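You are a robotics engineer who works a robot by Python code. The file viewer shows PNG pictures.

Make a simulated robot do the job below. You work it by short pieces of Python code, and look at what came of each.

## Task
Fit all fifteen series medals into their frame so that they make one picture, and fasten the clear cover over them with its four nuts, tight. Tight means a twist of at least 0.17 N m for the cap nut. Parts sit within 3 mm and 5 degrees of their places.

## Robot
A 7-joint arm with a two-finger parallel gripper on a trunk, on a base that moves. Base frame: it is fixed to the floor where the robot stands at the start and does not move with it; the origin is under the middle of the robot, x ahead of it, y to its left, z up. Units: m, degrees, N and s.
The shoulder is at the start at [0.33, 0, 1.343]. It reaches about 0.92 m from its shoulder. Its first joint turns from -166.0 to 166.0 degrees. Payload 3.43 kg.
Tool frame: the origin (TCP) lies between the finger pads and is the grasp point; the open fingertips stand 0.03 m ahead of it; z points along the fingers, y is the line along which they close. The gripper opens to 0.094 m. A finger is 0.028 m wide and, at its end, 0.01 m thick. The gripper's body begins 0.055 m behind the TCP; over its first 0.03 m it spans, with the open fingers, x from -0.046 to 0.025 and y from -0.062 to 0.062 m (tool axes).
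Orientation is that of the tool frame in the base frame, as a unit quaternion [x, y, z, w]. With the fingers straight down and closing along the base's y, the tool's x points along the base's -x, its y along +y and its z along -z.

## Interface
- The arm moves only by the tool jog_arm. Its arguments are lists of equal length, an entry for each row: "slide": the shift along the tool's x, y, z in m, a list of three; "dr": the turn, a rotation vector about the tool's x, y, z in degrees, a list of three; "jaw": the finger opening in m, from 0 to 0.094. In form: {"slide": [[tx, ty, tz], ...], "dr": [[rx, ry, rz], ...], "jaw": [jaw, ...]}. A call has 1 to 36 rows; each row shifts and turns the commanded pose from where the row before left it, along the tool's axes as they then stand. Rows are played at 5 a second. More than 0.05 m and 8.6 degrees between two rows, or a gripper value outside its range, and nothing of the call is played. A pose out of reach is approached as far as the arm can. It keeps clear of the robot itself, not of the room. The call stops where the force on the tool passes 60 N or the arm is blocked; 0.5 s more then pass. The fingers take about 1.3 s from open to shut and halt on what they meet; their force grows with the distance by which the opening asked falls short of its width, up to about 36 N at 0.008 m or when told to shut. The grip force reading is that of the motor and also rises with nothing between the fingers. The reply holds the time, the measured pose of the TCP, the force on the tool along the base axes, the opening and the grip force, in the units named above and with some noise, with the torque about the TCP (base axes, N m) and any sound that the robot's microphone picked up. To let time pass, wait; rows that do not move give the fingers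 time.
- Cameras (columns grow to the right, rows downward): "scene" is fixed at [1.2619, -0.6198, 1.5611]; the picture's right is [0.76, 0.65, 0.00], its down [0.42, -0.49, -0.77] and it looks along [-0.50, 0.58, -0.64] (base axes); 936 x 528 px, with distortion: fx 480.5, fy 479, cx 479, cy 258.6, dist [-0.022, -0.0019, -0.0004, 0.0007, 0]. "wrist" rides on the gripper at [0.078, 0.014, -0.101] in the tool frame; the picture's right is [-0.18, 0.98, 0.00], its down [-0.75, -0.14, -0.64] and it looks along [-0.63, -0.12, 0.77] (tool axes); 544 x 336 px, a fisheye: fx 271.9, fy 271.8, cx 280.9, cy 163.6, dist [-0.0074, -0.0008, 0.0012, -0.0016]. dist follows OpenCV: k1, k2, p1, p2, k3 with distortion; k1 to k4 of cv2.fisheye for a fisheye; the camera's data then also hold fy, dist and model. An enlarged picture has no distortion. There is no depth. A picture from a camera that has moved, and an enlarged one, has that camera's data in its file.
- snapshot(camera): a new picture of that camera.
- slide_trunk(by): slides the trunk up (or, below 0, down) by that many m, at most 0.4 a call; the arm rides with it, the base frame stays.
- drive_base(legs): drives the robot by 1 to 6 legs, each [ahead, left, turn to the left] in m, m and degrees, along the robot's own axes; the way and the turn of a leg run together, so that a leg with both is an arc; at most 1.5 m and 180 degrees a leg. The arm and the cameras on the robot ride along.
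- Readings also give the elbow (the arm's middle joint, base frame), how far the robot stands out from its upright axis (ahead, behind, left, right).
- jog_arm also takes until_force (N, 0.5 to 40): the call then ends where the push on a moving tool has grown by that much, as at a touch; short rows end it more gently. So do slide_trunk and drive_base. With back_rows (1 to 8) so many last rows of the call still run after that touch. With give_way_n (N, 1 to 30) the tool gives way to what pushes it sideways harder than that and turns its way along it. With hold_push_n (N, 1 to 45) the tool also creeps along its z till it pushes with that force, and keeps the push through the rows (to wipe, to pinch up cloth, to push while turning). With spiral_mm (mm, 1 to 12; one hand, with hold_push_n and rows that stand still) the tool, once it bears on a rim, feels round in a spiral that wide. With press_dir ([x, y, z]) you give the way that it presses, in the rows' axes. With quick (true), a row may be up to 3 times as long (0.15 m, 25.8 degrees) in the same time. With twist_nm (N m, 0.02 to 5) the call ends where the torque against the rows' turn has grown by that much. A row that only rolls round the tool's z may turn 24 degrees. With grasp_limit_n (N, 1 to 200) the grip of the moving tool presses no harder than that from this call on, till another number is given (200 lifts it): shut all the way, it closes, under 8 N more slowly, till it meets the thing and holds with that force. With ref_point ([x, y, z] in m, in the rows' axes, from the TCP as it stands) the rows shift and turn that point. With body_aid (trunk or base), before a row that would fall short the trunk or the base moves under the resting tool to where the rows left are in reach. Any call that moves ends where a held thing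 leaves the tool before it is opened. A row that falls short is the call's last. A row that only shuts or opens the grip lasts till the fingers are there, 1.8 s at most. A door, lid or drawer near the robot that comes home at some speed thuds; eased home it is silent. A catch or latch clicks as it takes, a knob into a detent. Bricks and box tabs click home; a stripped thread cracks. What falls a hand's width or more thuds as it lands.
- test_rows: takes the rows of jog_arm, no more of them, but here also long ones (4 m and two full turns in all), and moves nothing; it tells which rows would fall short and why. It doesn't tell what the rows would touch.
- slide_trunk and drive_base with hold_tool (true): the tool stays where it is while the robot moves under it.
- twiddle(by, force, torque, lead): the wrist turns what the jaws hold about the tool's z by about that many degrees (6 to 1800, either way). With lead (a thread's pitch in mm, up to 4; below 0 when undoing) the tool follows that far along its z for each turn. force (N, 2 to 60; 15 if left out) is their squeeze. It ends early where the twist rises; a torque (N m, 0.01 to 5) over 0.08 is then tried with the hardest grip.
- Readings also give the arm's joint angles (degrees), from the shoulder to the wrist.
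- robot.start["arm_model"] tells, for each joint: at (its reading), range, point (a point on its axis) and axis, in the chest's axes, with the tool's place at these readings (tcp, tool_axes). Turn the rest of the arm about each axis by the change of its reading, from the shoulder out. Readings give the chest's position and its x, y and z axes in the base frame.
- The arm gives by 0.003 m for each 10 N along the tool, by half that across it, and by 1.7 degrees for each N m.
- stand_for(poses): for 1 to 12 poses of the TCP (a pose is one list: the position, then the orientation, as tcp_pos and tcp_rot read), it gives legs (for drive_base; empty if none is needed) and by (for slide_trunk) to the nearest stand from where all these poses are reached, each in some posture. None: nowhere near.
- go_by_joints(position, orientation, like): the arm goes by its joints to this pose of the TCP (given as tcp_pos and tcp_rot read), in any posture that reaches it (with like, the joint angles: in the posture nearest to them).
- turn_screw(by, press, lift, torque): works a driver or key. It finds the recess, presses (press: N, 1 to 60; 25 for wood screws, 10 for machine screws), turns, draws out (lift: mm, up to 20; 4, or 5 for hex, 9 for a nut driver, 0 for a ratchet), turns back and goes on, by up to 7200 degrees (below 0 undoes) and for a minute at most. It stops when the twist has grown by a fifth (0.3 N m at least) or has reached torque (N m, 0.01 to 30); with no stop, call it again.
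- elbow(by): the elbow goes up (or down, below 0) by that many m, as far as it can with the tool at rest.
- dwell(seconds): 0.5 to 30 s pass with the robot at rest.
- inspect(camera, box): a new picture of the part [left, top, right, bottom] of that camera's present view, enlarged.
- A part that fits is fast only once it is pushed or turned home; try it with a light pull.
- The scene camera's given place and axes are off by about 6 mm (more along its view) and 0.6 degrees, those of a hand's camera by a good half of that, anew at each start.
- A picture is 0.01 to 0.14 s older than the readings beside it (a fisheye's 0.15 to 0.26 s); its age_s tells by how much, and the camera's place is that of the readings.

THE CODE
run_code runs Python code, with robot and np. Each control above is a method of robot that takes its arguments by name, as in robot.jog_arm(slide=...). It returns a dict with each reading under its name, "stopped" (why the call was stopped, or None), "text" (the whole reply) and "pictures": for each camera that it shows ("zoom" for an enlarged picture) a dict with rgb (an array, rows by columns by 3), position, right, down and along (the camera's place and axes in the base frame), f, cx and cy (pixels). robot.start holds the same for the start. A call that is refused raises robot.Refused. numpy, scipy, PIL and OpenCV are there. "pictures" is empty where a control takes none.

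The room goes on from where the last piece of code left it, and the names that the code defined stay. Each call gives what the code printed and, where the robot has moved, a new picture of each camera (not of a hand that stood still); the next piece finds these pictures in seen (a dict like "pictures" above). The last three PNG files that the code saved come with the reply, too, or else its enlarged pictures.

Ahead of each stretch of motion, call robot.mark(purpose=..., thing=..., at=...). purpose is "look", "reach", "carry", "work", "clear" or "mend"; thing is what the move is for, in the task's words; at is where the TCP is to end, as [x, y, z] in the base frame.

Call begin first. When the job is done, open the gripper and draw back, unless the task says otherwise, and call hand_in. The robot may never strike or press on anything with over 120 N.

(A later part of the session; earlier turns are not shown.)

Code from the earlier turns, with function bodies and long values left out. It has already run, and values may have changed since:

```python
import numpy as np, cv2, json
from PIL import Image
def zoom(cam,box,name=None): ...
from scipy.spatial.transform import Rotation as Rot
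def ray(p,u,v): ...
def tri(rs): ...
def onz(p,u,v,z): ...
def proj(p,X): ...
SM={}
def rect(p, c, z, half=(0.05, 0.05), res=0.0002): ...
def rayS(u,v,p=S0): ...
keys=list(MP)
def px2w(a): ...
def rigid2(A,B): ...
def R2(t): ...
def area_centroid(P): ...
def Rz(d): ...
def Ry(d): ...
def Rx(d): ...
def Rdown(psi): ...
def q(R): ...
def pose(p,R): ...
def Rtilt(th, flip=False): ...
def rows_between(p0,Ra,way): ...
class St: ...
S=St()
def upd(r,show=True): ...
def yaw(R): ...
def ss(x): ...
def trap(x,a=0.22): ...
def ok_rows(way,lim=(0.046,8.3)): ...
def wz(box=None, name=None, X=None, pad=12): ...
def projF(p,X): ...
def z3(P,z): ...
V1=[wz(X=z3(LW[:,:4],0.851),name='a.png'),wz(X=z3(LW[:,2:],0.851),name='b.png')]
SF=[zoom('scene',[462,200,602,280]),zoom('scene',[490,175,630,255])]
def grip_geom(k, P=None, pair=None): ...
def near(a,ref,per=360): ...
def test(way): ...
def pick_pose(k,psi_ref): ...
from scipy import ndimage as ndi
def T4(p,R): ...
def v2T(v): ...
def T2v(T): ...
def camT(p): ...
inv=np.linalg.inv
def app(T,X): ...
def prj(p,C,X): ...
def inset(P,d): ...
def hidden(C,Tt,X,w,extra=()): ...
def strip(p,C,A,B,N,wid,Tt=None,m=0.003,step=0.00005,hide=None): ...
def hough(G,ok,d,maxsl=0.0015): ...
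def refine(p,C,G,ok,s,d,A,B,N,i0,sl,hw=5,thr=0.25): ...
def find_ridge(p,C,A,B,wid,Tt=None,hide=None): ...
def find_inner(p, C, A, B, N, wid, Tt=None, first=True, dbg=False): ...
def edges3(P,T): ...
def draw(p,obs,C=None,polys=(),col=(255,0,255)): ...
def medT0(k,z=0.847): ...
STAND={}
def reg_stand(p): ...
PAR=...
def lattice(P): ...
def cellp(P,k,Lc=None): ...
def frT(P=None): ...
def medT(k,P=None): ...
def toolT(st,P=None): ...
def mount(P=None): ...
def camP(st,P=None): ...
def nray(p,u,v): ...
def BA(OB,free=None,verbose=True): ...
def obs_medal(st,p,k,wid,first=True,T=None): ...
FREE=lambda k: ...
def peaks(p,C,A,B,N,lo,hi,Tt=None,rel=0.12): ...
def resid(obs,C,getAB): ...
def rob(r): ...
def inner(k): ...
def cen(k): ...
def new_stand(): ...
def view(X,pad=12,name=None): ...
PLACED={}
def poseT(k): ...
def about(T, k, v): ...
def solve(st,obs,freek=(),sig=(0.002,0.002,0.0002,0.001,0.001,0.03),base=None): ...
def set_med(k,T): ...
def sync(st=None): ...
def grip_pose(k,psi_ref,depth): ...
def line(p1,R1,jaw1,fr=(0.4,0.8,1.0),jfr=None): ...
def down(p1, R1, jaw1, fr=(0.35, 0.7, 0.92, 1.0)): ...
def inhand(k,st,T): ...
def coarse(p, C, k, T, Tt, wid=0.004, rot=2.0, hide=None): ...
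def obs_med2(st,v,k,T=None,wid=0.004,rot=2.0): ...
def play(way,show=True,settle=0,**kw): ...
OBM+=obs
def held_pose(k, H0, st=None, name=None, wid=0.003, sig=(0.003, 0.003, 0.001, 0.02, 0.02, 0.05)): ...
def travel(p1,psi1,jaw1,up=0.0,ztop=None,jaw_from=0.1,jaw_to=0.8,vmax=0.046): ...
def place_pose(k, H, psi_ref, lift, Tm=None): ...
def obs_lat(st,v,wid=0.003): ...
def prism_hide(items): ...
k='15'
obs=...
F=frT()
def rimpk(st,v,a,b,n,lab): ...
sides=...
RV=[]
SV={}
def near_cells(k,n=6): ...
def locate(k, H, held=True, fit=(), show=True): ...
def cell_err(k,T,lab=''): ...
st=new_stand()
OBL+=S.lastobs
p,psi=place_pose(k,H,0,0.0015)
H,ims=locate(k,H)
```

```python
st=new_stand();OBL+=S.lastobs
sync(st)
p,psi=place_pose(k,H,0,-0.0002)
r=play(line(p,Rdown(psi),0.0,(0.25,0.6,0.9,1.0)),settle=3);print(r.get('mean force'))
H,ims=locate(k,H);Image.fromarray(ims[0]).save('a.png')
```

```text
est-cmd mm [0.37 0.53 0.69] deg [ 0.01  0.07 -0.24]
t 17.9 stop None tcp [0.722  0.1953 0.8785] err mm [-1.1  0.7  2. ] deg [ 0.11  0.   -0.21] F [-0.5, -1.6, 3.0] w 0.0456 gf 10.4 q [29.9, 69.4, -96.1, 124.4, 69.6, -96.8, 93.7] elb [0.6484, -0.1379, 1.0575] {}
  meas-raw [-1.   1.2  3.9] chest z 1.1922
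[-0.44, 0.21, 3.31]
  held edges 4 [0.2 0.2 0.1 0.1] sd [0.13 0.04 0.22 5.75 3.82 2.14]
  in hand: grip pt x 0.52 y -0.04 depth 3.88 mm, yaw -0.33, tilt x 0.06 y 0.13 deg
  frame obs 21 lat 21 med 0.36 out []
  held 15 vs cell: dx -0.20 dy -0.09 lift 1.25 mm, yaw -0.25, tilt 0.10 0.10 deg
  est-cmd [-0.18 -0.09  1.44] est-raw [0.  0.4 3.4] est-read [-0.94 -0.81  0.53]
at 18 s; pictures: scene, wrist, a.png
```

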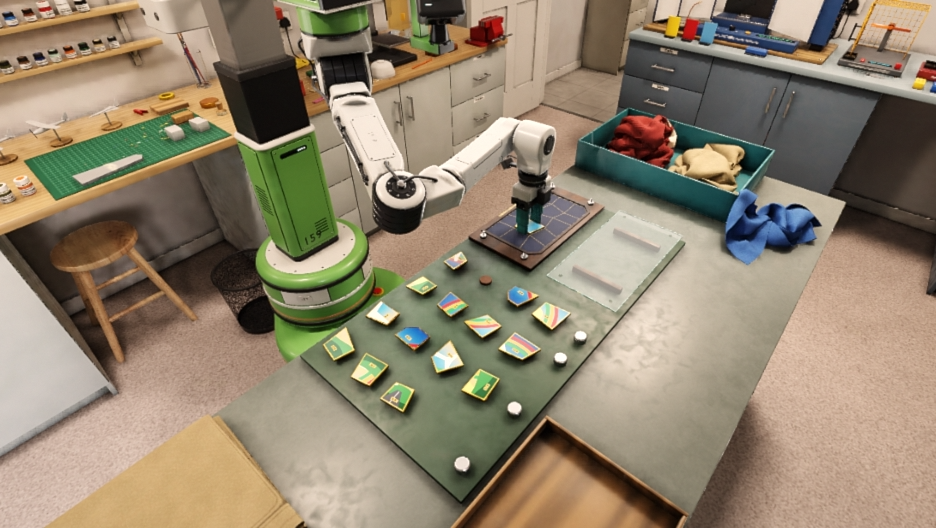

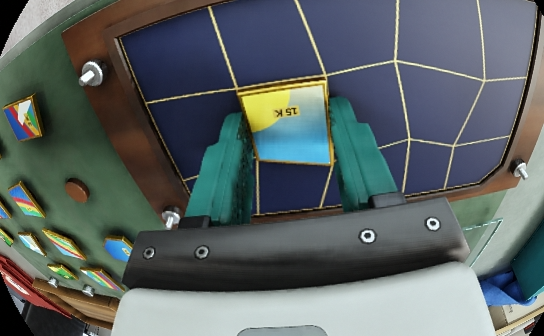

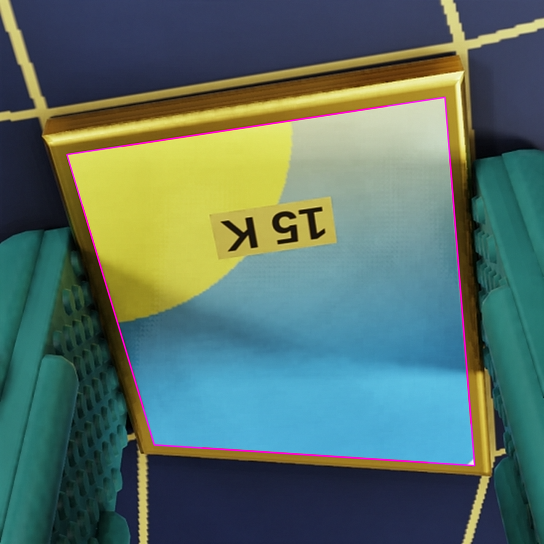

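```python
TH=0.0061
def place_pose(k,H,psi_ref,lift,Tm=None):
    Tm=frT() if Tm is None else Tm
    A=Tm@inv(H);psi=near(yaw(A[:3,:3]),psi_ref);R=Rdown(psi);c=np.r_[cen(k),0]
    return app(Tm,c)+[0,0,TH+lift]-R@app(H,c),psi
def cell_err(k,T,lab=''):
    E=inv(frT())@T;c=np.r_[cen(k),0];d=(app(E,c)-c)*1000;d[2]-=TH*1000;rv=np.degrees(Rot.from_matrix(E[:3,:3]).as_rotvec())
    print('  %s %s vs cell: dx %.2f dy %.2f lift %.2f mm, yaw %.2f, tilt %.2f %.2f deg'%(lab,k,*d,rv[2],rv[0],rv[1]));return np.r_[d,rv]
def flat(k,T):
    E=inv(frT())@T;c=np.r_[cen(k),0];R=Rz(np.degrees(np.arctan2(E[1,0],E[0,0])));p=app(E,c);p[2]=TH
    return frT()@T4(p-R@c,R)
def release(k,H,gap=0.006):
    st=new_stand();T=toolT(st)@H;w=S.r['gripper_width']
    robot.mark(purpose='clear',thing=k+'K medal',at=(S.p+[0,0,0.03]).tolist())
    r=play([(S.p,S.R,w+gap)],settle=2)
    PLACED[k]=flat(k,T)
    _,ims=locate(k,H,held=False,fit=(k,))
    e=cell_err(k,S.Ts[k],'placed');S.last=S.Ts[k];PLACED[k]=flat(k,S.Ts[k])
    for kk in S.Ts:
        if kk!=k: cell_err(kk,S.Ts[kk],'   other')
    return e,ims
st=new_stand();OBL+=S.lastobs
e,ims=release(k,H);Image.fromarray(ims[-1]).save('a.png')
```

```text
t 19.3 stop None tcp [0.7224 0.1953 0.8785] err mm [-0.7  0.7  2. ] deg [ 0.11  0.12 -0.21] F [-0.2, -0.8, -0.2] w 0.0519 gf 0.0 q [29.9, 69.3, -96.1, 124.4, 69.6, -96.7, 93.6] elb [0.6484, -0.1379, 1.0575] {}
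  meas-raw [-0.6  1.2  3.9] chest z 1.1922
  frame obs 24 lat 20 med 0.34 out []
  est-cmd [ 0.23 -0.06  1.4 ] est-raw [0.41 0.43 3.35] est-read [-0.95 -0.79  0.57]
  placed 15 vs cell: dx 0.08 dy -0.12 lift 0.16 mm, yaw -0.26, tilt 0.02 0.12 deg
at 19 s; pictures: scene, wrist, a.png
```

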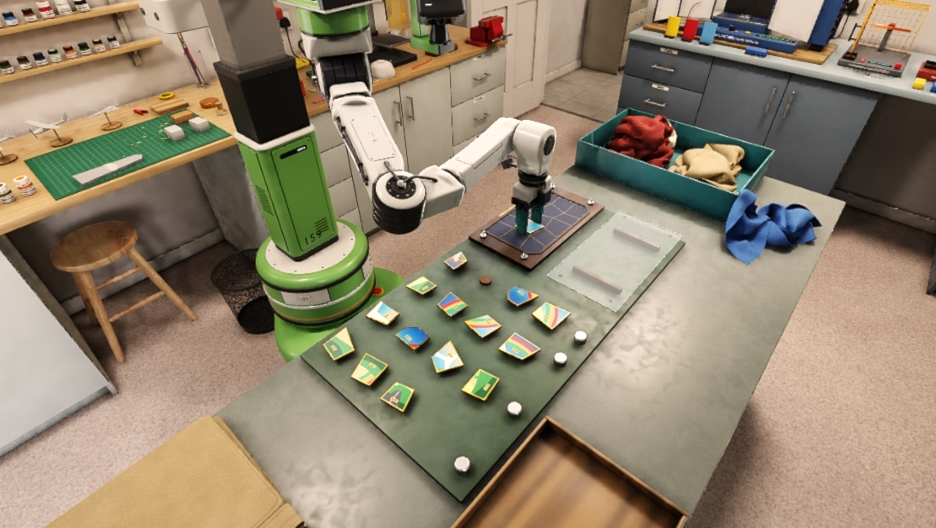

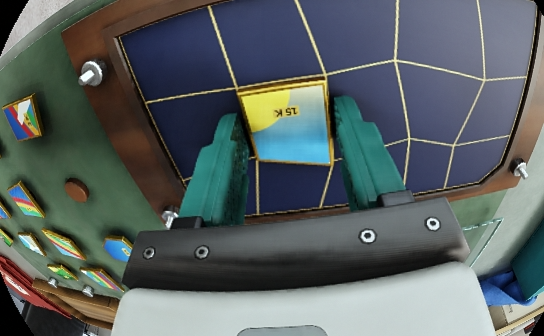

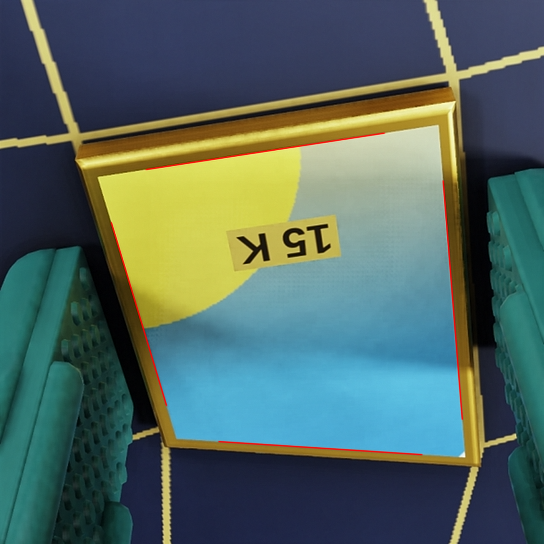

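```python
TH=0.0062;PLACED['15']=flat('15',PLACED['15'])
LEFT=[a for a in keys if a!='15'];ERRLOG=[]
def see_medal(k,wid=0.004,free=True):
    st=new_stand();obs=[];VW={};C=camP(st);cand=[]
    for kk in LEFT:
        X=app(medT(kk),z3(inner(kk),0));uv=projF(dict(STAND[st]['snap'],position=C[:3,3],right=C[:3,0],down=C[:3,1],along=C[:3,2]),X)
        if kk==k or ((uv>8).all() and (uv<[536,328]).all() and hidden(C,toolT(st),X,STAND[st]['w']).mean()<0.3): cand.append((np.linalg.norm(X.mean(0)-S.p),kk))
    for d,kk in sorted(cand)[:4]:
        v=view(app(medT(kk),z3(inner(kk),0)),pad=16)
        if v is not None: VW[kk]=v;o,T1=obs_med2(st,v,kk,wid=wid);obs+=o
    r,Ts=solve(st,obs,list(VW),(0.0006,0.0006,0.0001,0.001,0.001,0.008))
    a=np.abs(r).max(1);print('  medal obs',len(obs),'of',k,sum(o[1][1]==k for o in obs),'med %.2f'%np.median(a),'out',[(o[1],round(float(x),1)) for o,x in zip(obs,a) if x>3],'shift',((app(Ts[k],np.r_[cen(k),0])-app(medT(k),np.r_[cen(k),0]))*1000).round(2))
    print('  est-cmd',((toolT(st)[:3,3]-S.p)*1000).round(2),'est-raw',((toolT(st)[:3,3]-S.raw[:3,3])*1000).round(2))
    set_med(k,Ts[k]);S.lastobs=obs
    good=sum(o[1][1]==k and x<3 for o,x in zip(obs,a))>=3
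    return good,draw(VW[k],[o[2] for o in obs if o[1][1]==k],camP(st),[app(medT(k),z3(inner(k),0))])
def quiet(r): print('t',r['t'],'stop',r['stopped'],'F',r.get('mean force',r['force']),'w',r['gripper_width'],'gf',r['grasp_force'],'q7',r['joint angles'][6],'q6',r['joint angles'][5],'elbz',r['elbow'][2],[l for l in r['text'].split('\n') if 'sound' in l or 'heard' in l or 'short' in l])
def go(way,settle=3,**kw):
    while len(way)+settle>36:
        r=play(way[:30],show=False,**kw);way=way[30:]
    r=play(way,show=False,settle=settle,**kw);quiet(r)
    if r['stopped']: raise RuntimeError('stopped')
    return r
def approach(k,psi_ref,depth=0.0033,up=0.02):
    p,psi,w=grip_pose(k,psi_ref,depth)
    robot.mark(purpose='reach',thing=k+'K medal',at=p.tolist())
    way=travel(p+[0,0,0.012],psi,w+0.010,up=up,ztop=0.915)
    go(way);S.psi=psi;OBP.append(None)
    good,im=see_medal(k);OBP[-1]=S.lastobs;return good,im
OBP=[]
def grab(k,depth=0.0033,force=12):
    sync();p,psi,w=grip_pose(k,S.psi,depth+0.0003)
    go(down(p,Rdown(psi),S.jaw,(0.35,0.75,0.95,1.0)));S.psi=psi
    good,im=see_medal(k,0.002);st=new_stand();H=inhand(k,st,medT(k))
    c=app(H,np.r_[grip_geom(k,inset(cellp(PAR,k),0.0005))[0],0])
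    if not good: return None,im
    sync();dz=0.03-c[2]-depth;way=[]
    if abs(dz)>0.0005 or abs(c[1])>0.0015:
        p,psi,w=grip_pose(k,S.psi,depth);way=line(p,Rdown(psi),S.jaw,(0.5,1.0));print('  small correction')
    last=way[-1] if way else (S.p,S.R)
    go(way+[(last[0],last[1],0.0)],settle=2,grasp_limit_n=force)
    H,im=held_pose(k,H);LEFT.remove(k);return H,im
k='4';good,im=approach(k,86)
if good: H,im2=grab(k);im=np.hstack([im,im2])
Image.fromarray(im).save('a.png')
```

```text
t 23.2 stop None F [0.74, -0.31, 0.09] w 0.0661 gf 0.0 q7 -37.0 q6 -85.2 elbz 1.1241 []
  medal obs 9 of 4 4 med 0.20 out [] shift [ 0.7   0.77 -0.02]
  est-cmd [-0.31  0.51 -0.13] est-raw [-0.01  1.09  1.15]
  est-cmd mm [-0.31  0.51 -0.13] deg [-0.23  0.14 -0.11]
t 24.7 stop None F [-0.26, 0.31, -0.48] w 0.0661 gf 0.1 q7 -37.4 q6 -84.1 elbz 1.1176 []
  medal obs 9 of 4 4 med 0.18 out [] shift [-0.15  0.32 -0.  ]
  est-cmd [-0.11 -0.22  0.98] est-raw [-0.16  0.85  2.14]
  in hand: grip pt x -0.50 y 0.19 depth 2.62 mm, yaw 0.10, tilt x 0.07 y 0.24 deg
  est-cmd mm [-0.11 -0.22  0.98] deg [ 0.06 -0.25 -0.08]
  small correction
t 27.1 stop None F [-0.19, 0.01, 0.06] w 0.0563 gf 10.5 q7 -37.9 q6 -84.0 elbz 1.1151 []
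  held edges 3 [0.7 0.6 0.4] sd [0.48 0.13 0.82 6.55 8.56 3.53]
  in hand: grip pt x -1.15 y 1.65 depth 3.13 mm, yaw -0.73, tilt x 0.26 y -1.00 deg
at 27 s; pictures: scene, wrist, a.png
```

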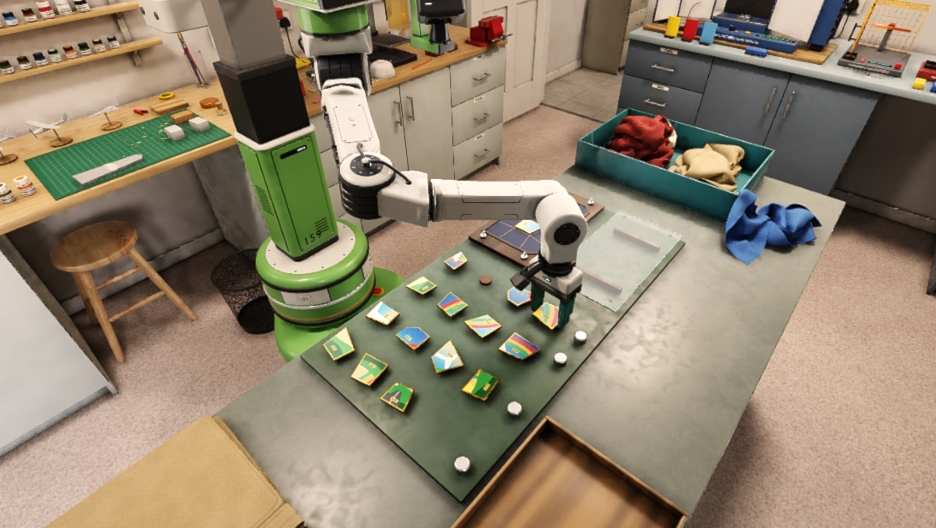

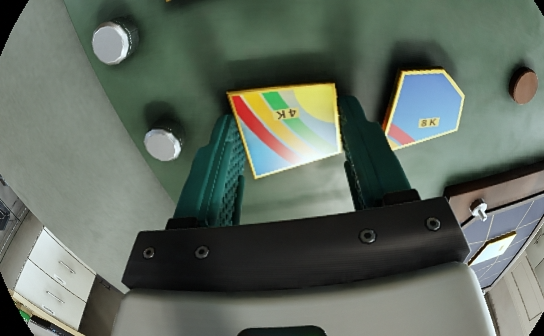

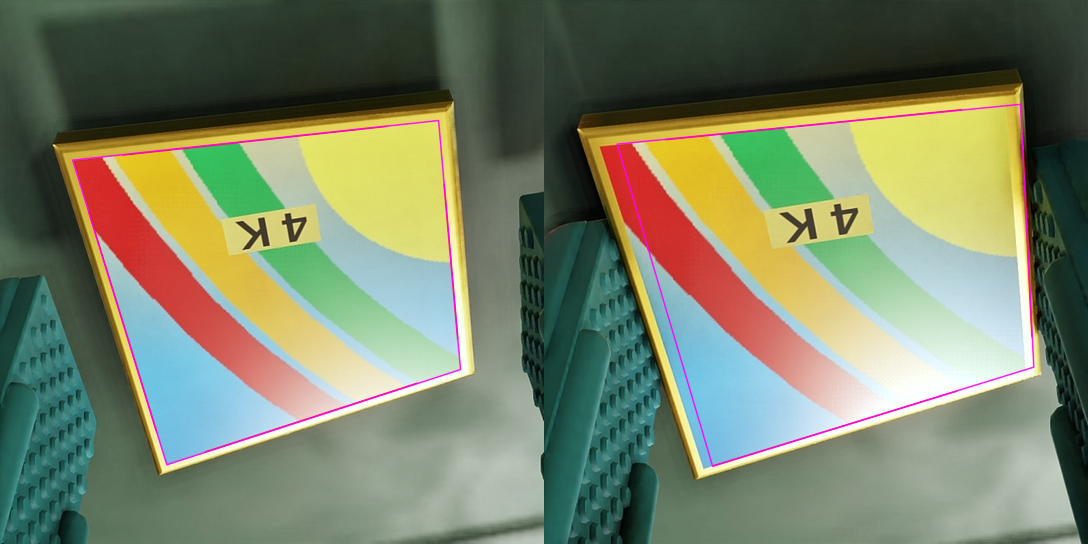

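```python
RES=0.0002
def canon(p,C,k,T,half,Tt=None,hide=None):
    g=cen(k);a=np.arange(-round(half/RES),round(half/RES)+1)*RES;X,Y=np.meshgrid(g[0]+a,g[1]+a,indexing='ij')
    W=app(T,np.stack([X,Y,0*X],-1));uv=prj(p,C,W).astype(np.float32);Hh,Ww=p['rgb'].shape[:2]
    im=cv2.remap(cv2.GaussianBlur(p['rgb'].astype(np.float32),(0,0),0.7),uv[...,0],uv[...,1],cv2.INTER_LINEAR)
    ok=(uv[...,0]>2)&(uv[...,0]<Ww-3)&(uv[...,1]>2)&(uv[...,1]<Hh-3)
    if Tt is not None: ok&=~hidden(C,Tt,W,p['w']+0.001)
    if hide is not None: ok&=~hide(C,W)
    return im,ok
def feat(im):
    gx=ndi.gaussian_filter(im,(1,1,0),order=(1,0,0));gy=ndi.gaussian_filter(im,(1,1,0),order=(0,1,0))
    m=np.sqrt((gx**2+gy**2).sum(2,keepdims=True));return (np.concatenate([gx,gy],2)/(m+4)).astype(np.float32)
TPL={}
def set_tpl(k,p,C,T,Tt=None):
    im,ok=canon(p,C,k,T,0.046,Tt);m=np.zeros(ok.shape,np.uint8);P=(inset(cellp(PAR,k),0.0022)-cen(k)+0.046)/RES
    cv2.fillPoly(m,[np.round(P[:,::-1]).astype(np.int32)],1);TPL[k]=feat(im)*((m>0)&ok)[...,None]
MT_SCENE={}
for kk in keys:
    T=medT(kk)
    if kk=='4':
        o,T=obs_med2('s',SM[kk],kk,wid=0.002)
    set_tpl(kk,SM[kk],camP('s'),T)
def coarse(p,C,k,T,Tt,wid=0.004,rot=2.0,hide=None):
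    n=int(round(wid/RES));best=(-1e9,)
    im,ok=canon(p,C,k,T,0.046+n*RES,Tt,hide);Fv=feat(im)*ndi.binary_erosion(ok,iterations=2)[...,None];c=TPL[k].shape[0]//2
    for th in np.arange(-rot,rot+1e-6,0.33333):
        A=cv2.getRotationMatrix2D((c,c),th,1);sc=0
        for a in (0,3):
            t=cv2.warpAffine(np.ascontiguousarray(TPL[k][...,a:a+3]),A,TPL[k].shape[:2]);sc=sc+cv2.matchTemplate(np.ascontiguousarray(Fv[...,a:a+3]),t,cv2.TM_CCORR)
        j=np.unravel_index(sc.argmax(),sc.shape)
        if sc[j]>best[0]: best=(sc[j],(j[0]-n)*RES,(j[1]-n)*RES,np.radians(th))
    return about(T,k,np.array([best[1],best[2],0,0,0,best[3]]))
st=new_stand();H0=inv(toolT(st))@medT(k);v=view(app(medT(k),z3(inner(k),0)))
for dv in ([0,0,0,0,0,0],[0.001,-0.002,0,0,0,0.02]):
    T1=coarse(v,camP(st),k,about(medT(k),k,np.array(dv)),toolT(st),0.003,3.0);inhand(k,st,T1)
H,im=held_pose(k,H0,name='a.png')
```

```text
in hand: grip pt x -0.38 y -0.09 depth 4.30 mm, yaw 0.28, tilt x 0.13 y 0.19 deg
  in hand: grip pt x 0.08 y -0.54 depth 4.30 mm, yaw -0.24, tilt x 0.13 y 0.19 deg
  held edges 4 [0.2 0.4 0.2 0.2] sd [0.12 0.05 0.19 5.49 3.54 2.33]
  in hand: grip pt x -0.42 y -0.14 depth 4.29 mm, yaw 0.01, tilt x 0.24 y 0.19 deg
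at 27 s; pictures: a.png
```

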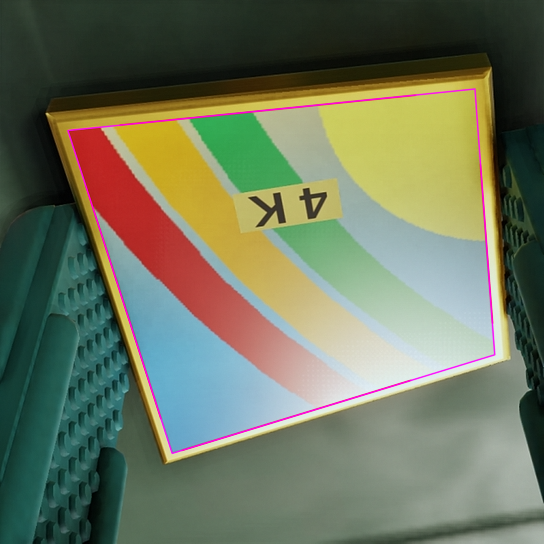

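```python
def depth_of(k,H):
    gc,d,w,al=grip_geom(k,inset(cellp(PAR,k),0.0005));return 0.03-app(H,np.r_[gc,0])[2]
def hsync(g=0.6):
    st=new_stand();T=toolT(st);S.p=S.p+g*(T[:3,3]-S.p);S.R=S.R@Rot.from_rotvec(g*Rot.from_matrix(S.R.T@T[:3,:3]).as_rotvec()).as_matrix()
def unsync():
    # far moves start from the raw command plus its mean offset
    S.p=S.raw[:3,3]+np.array(S.moff);S.R=S.raw[:3,:3].copy()
S.moff=[0.0002,0.0003,0.0012]
def carry(k,H,psi_ref,lift=0.011):
    unsync();p,psi=place_pose(k,H,psi_ref,lift)
    robot.mark(purpose='carry',thing=k+'K medal',at=(p-[0,0,0.007]).tolist())
    go(travel(p,psi,0.0,up=0.02,ztop=0.918));S.psi=psi
    return locate(k,H)
def lower(k,H,lift,g=0.7,Tm=None,fr=(0.3,0.7,0.93,1.0)):
    hsync(g);p,psi=place_pose(k,H,S.psi,lift,Tm)
    go(down(p,Rdown(psi),0.0,fr));S.psi=psi
    return locate(k,H)
H,ims=carry(k,H,0)
if abs(S.err[:2]).max()<4 and abs(S.err[3:]).max()<2:
    H,ims=lower(k,H,depth_of(k,H)+0.001)
Image.fromarray(np.hstack(ims[:2])).save('a.png')
```

```text
t 31.0 stop None F [-0.05, -0.11, -1.57] w 0.0563 gf 10.6 q7 90.6 q6 -96.7 elbz 1.0688 []
  held edges 4 [0.1 0.3 0.1 0.3] sd [0.12 0.05 0.19 5.19 3.54 2.2 ]
  in hand: grip pt x -0.39 y -0.10 depth 4.40 mm, yaw 0.01, tilt x 0.17 y 0.09 deg
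  frame obs 30 lat 28 med 0.20 out []
  held 4 vs cell: dx -1.20 dy -1.12 lift 11.02 mm, yaw 0.26, tilt 0.32 0.24 deg
  est-cmd [-1.15 -1.27 -0.09] est-raw [-0.95 -0.97  1.11] est-read [-0.03 -0.32  0.27]
t 32.5 stop None F [-0.04, -0.25, -1.4] w 0.0563 gf 10.2 q7 90.8 q6 -96.5 elbz 1.0644 []
  held edges 4 [0.1 0.3 0.1 0.3] sd [0.12 0.05 0.19 5.19 3.54 2.19]
  in hand: grip pt x -0.39 y -0.10 depth 4.40 mm, yaw 0.01, tilt x 0.17 y 0.08 deg
  frame obs 30 lat 28 med 0.22 out []
  held 4 vs cell: dx 0.12 dy 0.84 lift 5.78 mm, yaw -0.17, tilt 0.29 0.19 deg
  est-cmd [0.14 0.74 0.38] est-raw [-0.48  0.17  1.52] est-read [ 0.06 -0.16  1.01]
at 33 s; pictures: scene, wrist, a.png
```

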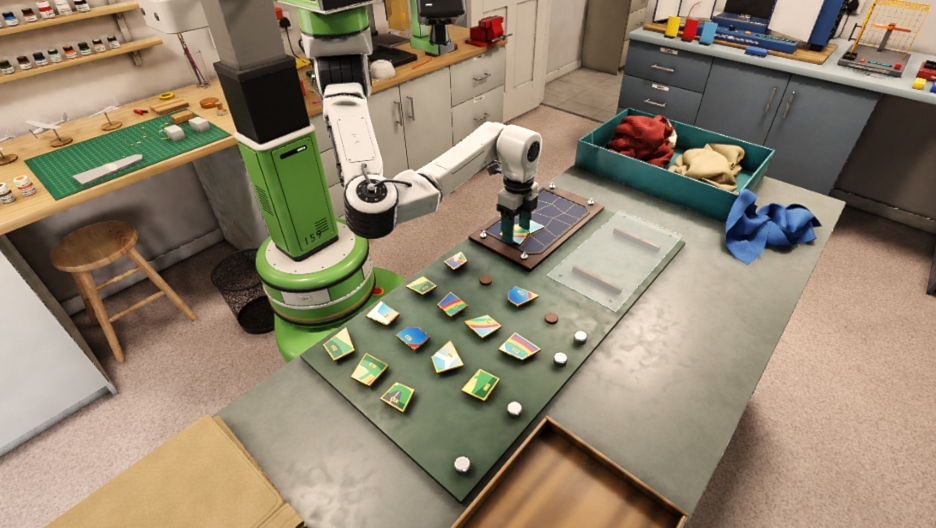

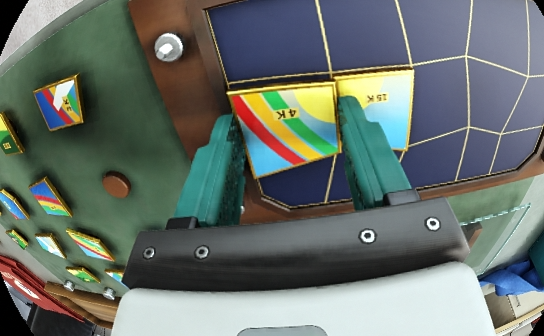

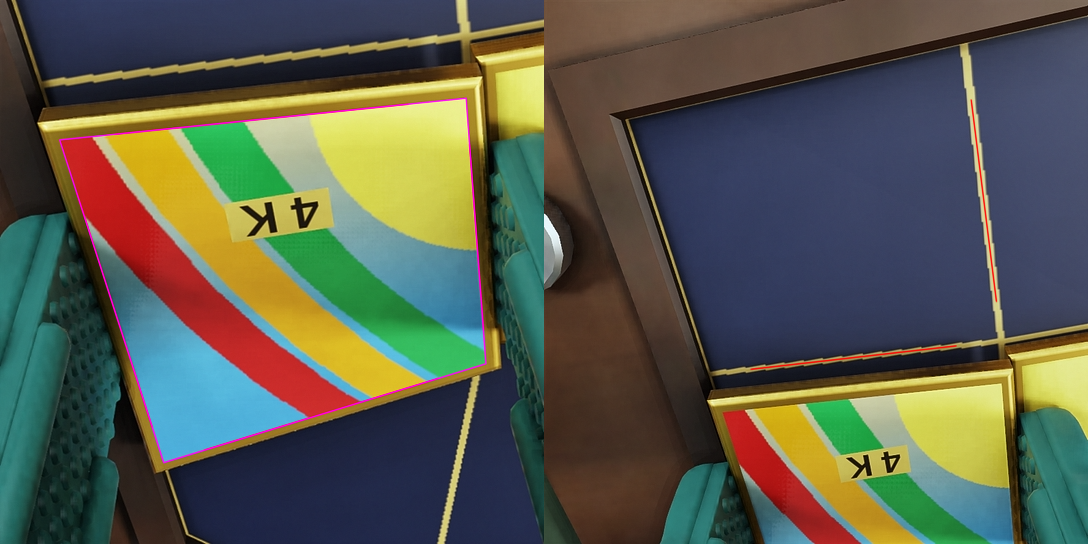

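```python
OBL+=[o for o in S.lastobs if o[1][0]=='L']
H,ims=lower(k,H,depth_of(k,H)+0.0008,g=0.85,fr=(0.4,0.8,1.0))
if abs(S.err[:2]).max()<0.5 and abs(S.err[5])<0.6:
    e,ims=release(k,H)
Image.fromarray(ims[-1]).save('a.png')
```

```text
t 33.8 stop None F [0.0, 0.11, -1.44] w 0.0563 gf 9.9 q7 91.2 q6 -97.0 elbz 1.065 []
  held edges 4 [0.1 0.3 0.1 0.3] sd [0.12 0.05 0.19 5.19 3.54 2.2 ]
  in hand: grip pt x -0.40 y -0.10 depth 4.40 mm, yaw 0.01, tilt x 0.16 y 0.08 deg
  frame obs 30 lat 28 med 0.16 out []
  held 4 vs cell: dx -0.50 dy 0.22 lift 6.09 mm, yaw -0.21, tilt -0.43 0.21 deg
  est-cmd [-0.47  0.44  0.88] est-raw [-0.96  0.5   2.34] est-read [ 0.17 -0.14  1.02]
t 35.0 stop None tcp [0.7212 0.143  0.8842] err mm [-0.1  0.6  1.6] deg [-0.46 -0.   -0.19] F [-0.7, -0.4, 0.1] w 0.0624 gf 0.1 q [38.0, 70.6, -97.6, 129.1, 70.3, -97.0, 91.1] elb [0.6275, -0.1848, 1.065] {}
  meas-raw [-0.6  0.7  3.1] chest z 1.1924
  frame obs 24 lat 17 med 0.19 out []
  est-cmd [-0.31  0.45  0.53] est-raw [-0.81  0.51  1.99] est-read [ 0.21 -0.13  1.07]
  placed 4 vs cell: dx -0.31 dy 0.11 lift -0.17 mm, yaw -0.37, tilt -0.09 0.08 deg
     other 15 vs cell: dx 0.10 dy -0.20 lift -0.00 mm, yaw -0.24, tilt 0.00 0.00 deg
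at 35 s; pictures: scene, wrist, a.png
```

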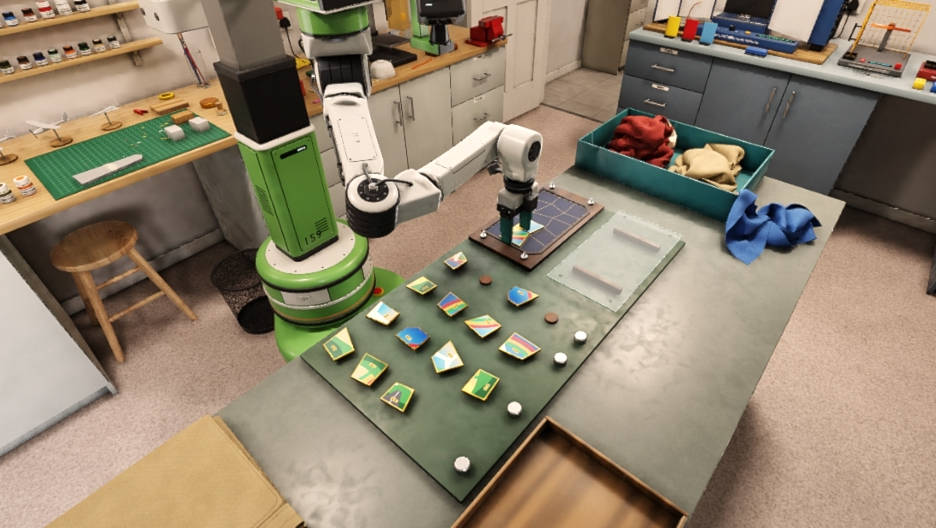

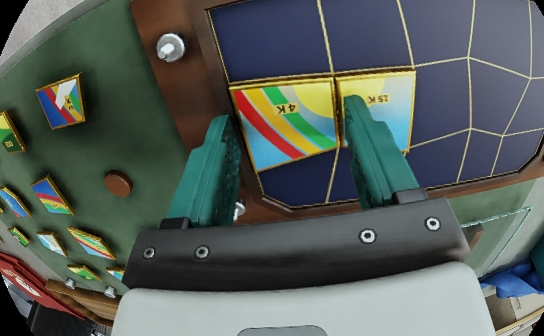

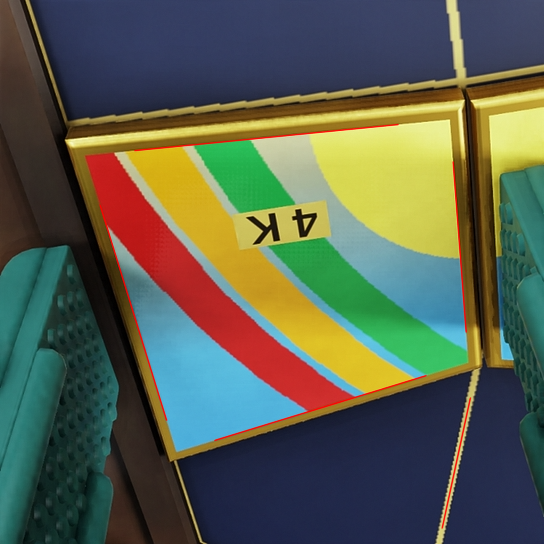

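```python
DOFF={'f':[np.array([-0.2,0.2,1.6])/1000],'m':[np.array([-0.5,0.0,1.2])/1000]}
def offs(): return toolT(new_stand())[:3,3]-S.raw[:3,3]
def blend(side,g):
    # expected offset of the hand from its raw command at the end of the next slow move
    T=toolT(new_stand());o=(1-g)*np.mean(DOFF[side][-4:],0)+g*offs();S.p=S.raw[:3,3]+o
    dy=near(yaw(T[:3,:3])-yaw(S.raw[:3,:3]),0);S.R=Rz(g*dy)@S.raw[:3,:3]
def lower(k,H,lift,g=0.25,Tm=None,fr=(0.3,0.7,0.93,1.0)):
    blend('f',g);p,psi=place_pose(k,H,S.psi,lift,Tm)
    go(down(p,Rdown(psi),0.0,fr));S.psi=psi
    out=locate(k,H)
    if g<0.5: DOFF['f'].append(offs())
    return out
def approach(k,psi_ref,depth=0.0033,up=0.02):
    unsync();p,psi,w=grip_pose(k,psi_ref,depth)
    robot.mark(purpose='reach',thing=k+'K medal',at=p.tolist())
    way=travel(p+[0,0,0.012],psi,w+0.010,up=up,ztop=0.915)
    go(way);S.psi=psi
    good,im=see_medal(k);OBP.append(S.lastobs);return good,im
def grab(k,depth=0.0031,force=12,lo=0.0025,hi=0.0043):
    blend('m',0.6);p,psi,w=grip_pose(k,S.psi,depth+0.0002)
    go(down(p,Rdown(psi),S.jaw,(0.35,0.75,0.95,1.0)));S.psi=psi
    good,im=see_medal(k,0.002);st=new_stand();H=inhand(k,st,medT(k));DOFF['m'].append(offs())
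    c=app(H,np.r_[grip_geom(k,inset(cellp(PAR,k),0.0005))[0],0])
    if not good: return None,im
    way=[]
    if not lo<0.03-c[2]<hi or abs(c[1])>0.002:
        blend('m',0.75);p,psi,w=grip_pose(k,S.psi,depth);way=line(p,Rdown(psi),S.jaw,(0.5,1.0));print('  small correction')
    last=way[-1] if way else (S.p,S.R)
    go(way+[(last[0],last[1],0.0)],settle=2,grasp_limit_n=force)
    H,im=held_pose(k,H);LEFT.remove(k);return H,im
def save(ims,sc=0.6):
    Image.fromarray(cv2.resize(np.hstack(ims),None,fx=sc,fy=sc,interpolation=cv2.INTER_AREA)).save('a.png')
k='14';good,im=approach(k,-26);ims=[im]
if good: H,im2=grab(k,0.0036,hi=0.0048);ims.append(im2)
save(ims)
```

```text
t 38.7 stop None F [0.23, -0.06, -0.21] w 0.0597 gf 0.1 q7 56.2 q6 -90.8 elbz 1.0947 []
  medal obs 12 of 14 4 med 0.29 out [] shift [ 1.28 -0.02  0.01]
  est-cmd [ 1.   -0.03  0.59] est-raw [1.2  0.27 1.79]
t 40.2 stop None F [0.04, -0.49, 0.01] w 0.0597 gf 0.1 q7 55.7 q6 -89.9 elbz 1.0878 []
  medal obs 12 of 14 4 med 0.24 out [] shift [-0.35  0.3  -0.04]
  est-cmd [ 0.36 -0.31 -0.19] est-raw [ 0.88 -0.14  1.37]
  in hand: grip pt x 0.89 y 0.20 depth 3.98 mm, yaw -0.21, tilt x -0.04 y -0.05 deg
t 42.5 stop None F [-0.35, 0.1, 0.58] w 0.0492 gf 10.5 q7 56.0 q6 -90.0 elbz 1.091 []
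  held edges 4 [0.3 0.1 0.5 0. ] sd [0.06 0.14 0.26 4.61 6.03 2.15]
  in hand: grip pt x 1.41 y -0.11 depth 3.45 mm, yaw -0.03, tilt x 0.16 y 0.22 deg
at 43 s; pictures: scene, wrist, a.png
```

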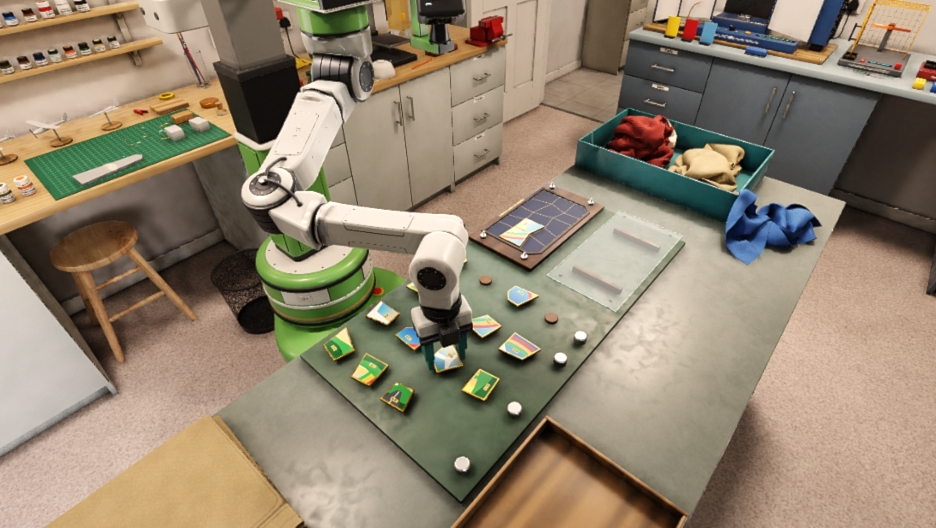

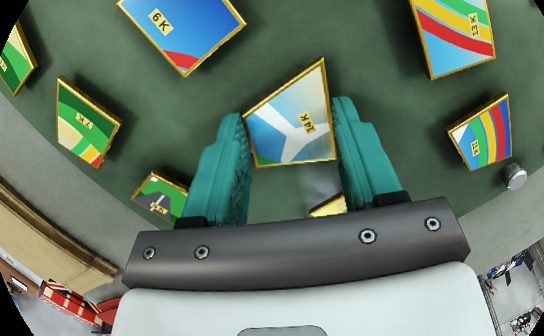

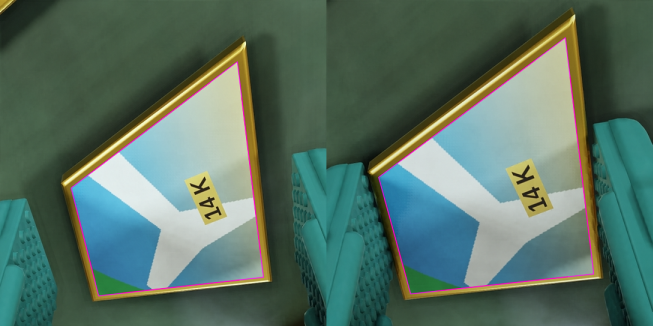

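```python
def corner_err(k):
    e=S.err;P=cellp(PAR,k)-cen(k);d=e[:2]+np.radians(e[5])*1000*np.stack([-P[:,1],P[:,0]],1);return np.linalg.norm(d,axis=1).max()
def put(k,H,psi_ref,free=False,tol=0.65):
    H,ims=carry(k,H,psi_ref)
    if abs(S.err[:2]).max()>4 or abs(S.err[3:]).max()>2.5: print('CHECK');return H,ims,False
    lift=0.0009 if free else depth_of(k,H)+0.0008
    H,ims=lower(k,H,lift)
    for i in range(2):
        if corner_err(k)<tol and S.err[2]<lift*1000+1.2: break
        lift2=min(lift,S.err[2]/1000)-0.0003 if free else lift-0.0001
        H,ims=lower(k,H,lift2,g=0.85,fr=(0.4,0.8,1.0))
    print('  corner err %.2f'%corner_err(k))
    if corner_err(k)>tol+0.25: return H,ims,False
    e,ims2=release(k,H);return H,[ims[0],ims2[-1]],True
H,ims,ok=put(k,H,76,free=True);save(ims[:2])
```

```text
t 46.9 stop None F [0.17, 0.11, -1.22] w 0.0492 gf 10.1 q7 25.8 q6 -90.6 elbz 1.1008 []
  held edges 4 [0.2 0.  0.3 0.1] sd [0.07 0.14 0.27 4.69 6.24 2.32]
  in hand: grip pt x 1.38 y -0.09 depth 3.43 mm, yaw -0.02, tilt x 0.03 y 0.25 deg
  frame obs 13 lat 13 med 0.36 out []
  held 14 vs cell: dx -0.52 dy 0.07 lift 12.43 mm, yaw 0.02, tilt 0.02 0.21 deg
  est-cmd [-0.53  0.03  1.45] est-raw [-0.33  0.33  2.65] est-read [ 0.23 -0.62 -0.71]
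t 48.4 stop None F [0.17, -0.19, -0.78] w 0.0492 gf 10.0 q7 25.4 q6 -89.9 elbz 1.0921 []
  held edges 4 [0.2 0.1 0.3 0. ] sd [0.07 0.14 0.27 4.69 6.25 2.34]
  in hand: grip pt x 1.38 y -0.09 depth 3.44 mm, yaw -0.02, tilt x 0.08 y 0.22 deg
  frame obs 12 lat 12 med 0.21 out []
  held 14 vs cell: dx 0.05 dy 0.07 lift 0.04 mm, yaw 0.04, tilt 0.00 0.23 deg
  est-cmd [ 0.05  0.04 -0.86] est-raw [-0.18  0.28  1.  ] est-read [-0.48 -1.45 -0.02]
  corner err 0.11
t 49.6 stop None tcp [0.7231 0.2882 0.878 ] err mm [-1.3  0.  -1.3] deg [0.   0.   0.04] F [0.3, 0.1, 0.6] w 0.0552 gf 0.1 q [14.5, 75.7, -96.8, 114.4, 74.2, -89.8, 25.4] elb [0.6868, -0.0521, 1.0946] {}
  meas-raw [-1.5  0.3  0.6] chest z 1.1893
  frame obs 15 lat 12 med 0.16 out []
  est-cmd [ 0.23  0.08 -1.29] est-raw [0.   0.32 0.57] est-read [-0.41 -1.45  0.01]
  placed 14 vs cell: dx 0.15 dy 0.07 lift -0.12 mm, yaw 0.06, tilt -0.21 0.18 deg
at 50 s; pictures: scene, wrist, a.png
```

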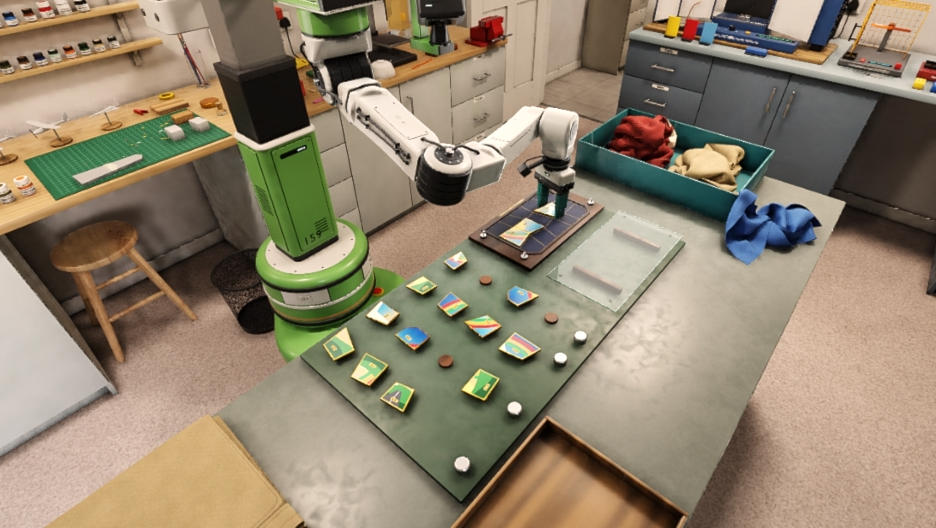

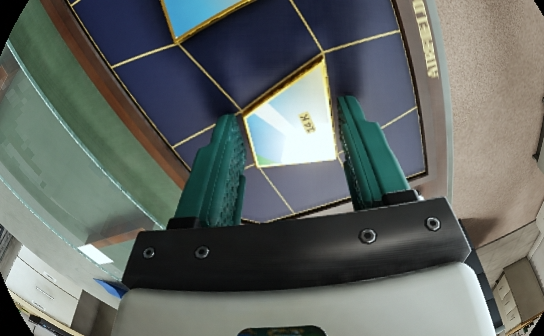

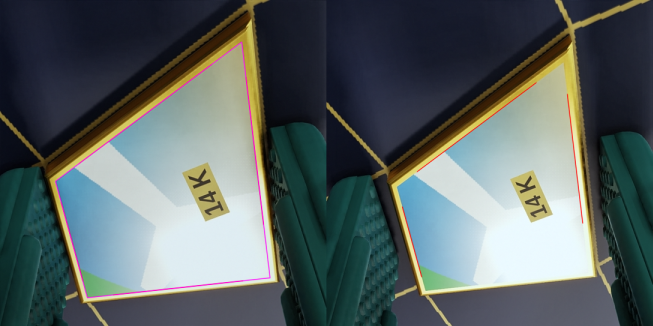

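```python
OBL+=[o for o in S.lastobs if o[1][0]=='L']
def held_ok(k,H):
    n=-H[:3,2];d=depth_of(k,H);c=app(H,np.r_[grip_geom(k,inset(cellp(PAR,k),0.0005))[0],0])
    return abs(n[:2]).max()<0.03 and 0.0022<d<0.0052 and abs(c[1])<0.0006 and S.r['grasp_force']>6
def do(k,psi_pick,psi_place,free):
    global H
    good,im=approach(k,psi_pick)
    if not good: save([im],1);return
    H,im2=grab(k,0.0036,hi=0.0048) if free else grab(k)
    if H is None or not held_ok(k,H): print('CHECK grip');save([im,im2],1);return
    H,ims,ok=put(k,H,psi_place,free);save([im2]+ims[:2],0.6 if ok else 1)
    if ok: OBL.extend([o for o in S.lastobs if o[1][0]=='L'])
k='13';do(k,-9,93,True)
```

```text
t 53.5 stop None F [0.23, -0.01, -0.05] w 0.0585 gf 0.1 q7 54.2 q6 -91.4 elbz 1.0924 []
  medal obs 18 of 13 4 med 0.20 out [] shift [0.3  0.27 0.02]
  est-cmd [-3.63  0.01  0.74] est-raw [-3.43  0.31  1.94]
t 55.0 stop None F [-0.23, 0.27, -0.17] w 0.0585 gf 0.0 q7 53.4 q6 -90.5 elbz 1.0843 []
  medal obs 18 of 13 4 med 0.18 out [] shift [ 0.1  -0.19  0.03]
  est-cmd [ 0.7   0.05 -0.68] est-raw [-1.28  0.2   1.  ]
  in hand: grip pt x 0.49 y -0.44 depth 4.48 mm, yaw 0.02, tilt x -0.14 y -0.25 deg
t 56.8 stop None F [0.03, -0.19, 0.0] w 0.048 gf 9.5 q7 53.4 q6 -90.5 elbz 1.0831 []
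  held edges 4 [0.5 0.1 0.4 0.2] sd [0.05 0.14 0.22 4.3  5.85 2.54]
  in hand: grip pt x 1.09 y -0.10 depth 4.92 mm, yaw 0.34, tilt x -0.40 y -0.23 deg
t 61.1 stop None F [0.2, 0.53, -0.9] w 0.048 gf 9.7 q7 8.5 q6 -89.2 elbz 1.109 []
  held edges 4 [0.5 0.1 0.5 0.2] sd [0.05 0.14 0.22 4.66 7.41 2.92]
  in hand: grip pt x 1.09 y -0.12 depth 4.89 mm, yaw 0.32, tilt x -0.26 y -0.22 deg
  frame obs 9 lat 5 med 0.41 out []
  held 13 vs cell: dx 1.25 dy 0.06 lift 12.74 mm, yaw -0.11, tilt 0.16 -0.18 deg
  est-cmd [1.25 0.09 1.76] est-raw [1.45 0.39 2.96] est-read [ 1.07 -0.97 -0.17]
t 62.6 stop None F [0.25, -1.8, -0.03] w 0.048 gf 9.6 q7 8.5 q6 -88.5 elbz 1.1025 []
  held edges 4 [0.5 0.1 0.5 0.1] sd [0.05 0.14 0.22 4.66 7.33 2.9 ]
  in hand: grip pt x 1.12 y -0.12 depth 4.90 mm, yaw 0.30, tilt x -0.56 y -0.17 deg
  frame obs 10 lat 6 med 0.36 out []
  held 13 vs cell: dx -0.39 dy 0.32 lift 0.31 mm, yaw -0.14, tilt 0.32 -0.02 deg
  est-cmd [-0.33  0.45 -0.6 ] est-raw [-0.11  0.73  1.11] est-read [ 1.93 -1.34 -0.13]
  corner err 0.57
t 63.8 stop None tcp [0.7281 0.3422 0.8773] err mm [-1.7  2.6 -0.5] deg [ 0.17 -0.32 -0.03] F [0.9, 0.3, -0.1] w 0.0541 gf 0.1 q [6.2, 76.5, -95.8, 106.4, 75.1, -88.3, 8.7] elb [0.6923, -0.0016, 1.0989] {}
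  meas-raw [-1.4  2.9  1.2] chest z 1.1899
  frame obs 14 lat 6 med 0.56 out [(('M', '13', 2), 11.9)]
  est-cmd [-0.42  0.73 -0.09] est-raw [-0.2   1.01  1.62] est-read [ 1.94 -1.15 -0.44]
  placed 13 vs cell: dx -0.52 dy 0.56 lift -0.50 mm, yaw -0.08, tilt 0.14 -0.30 deg
     other 14 vs cell: dx -0.04 dy 0.05 lift -0.05 mm, yaw 0.02, tilt -0.01 0.01 deg
at 64 s; pictures: scene, wrist, a.png
```

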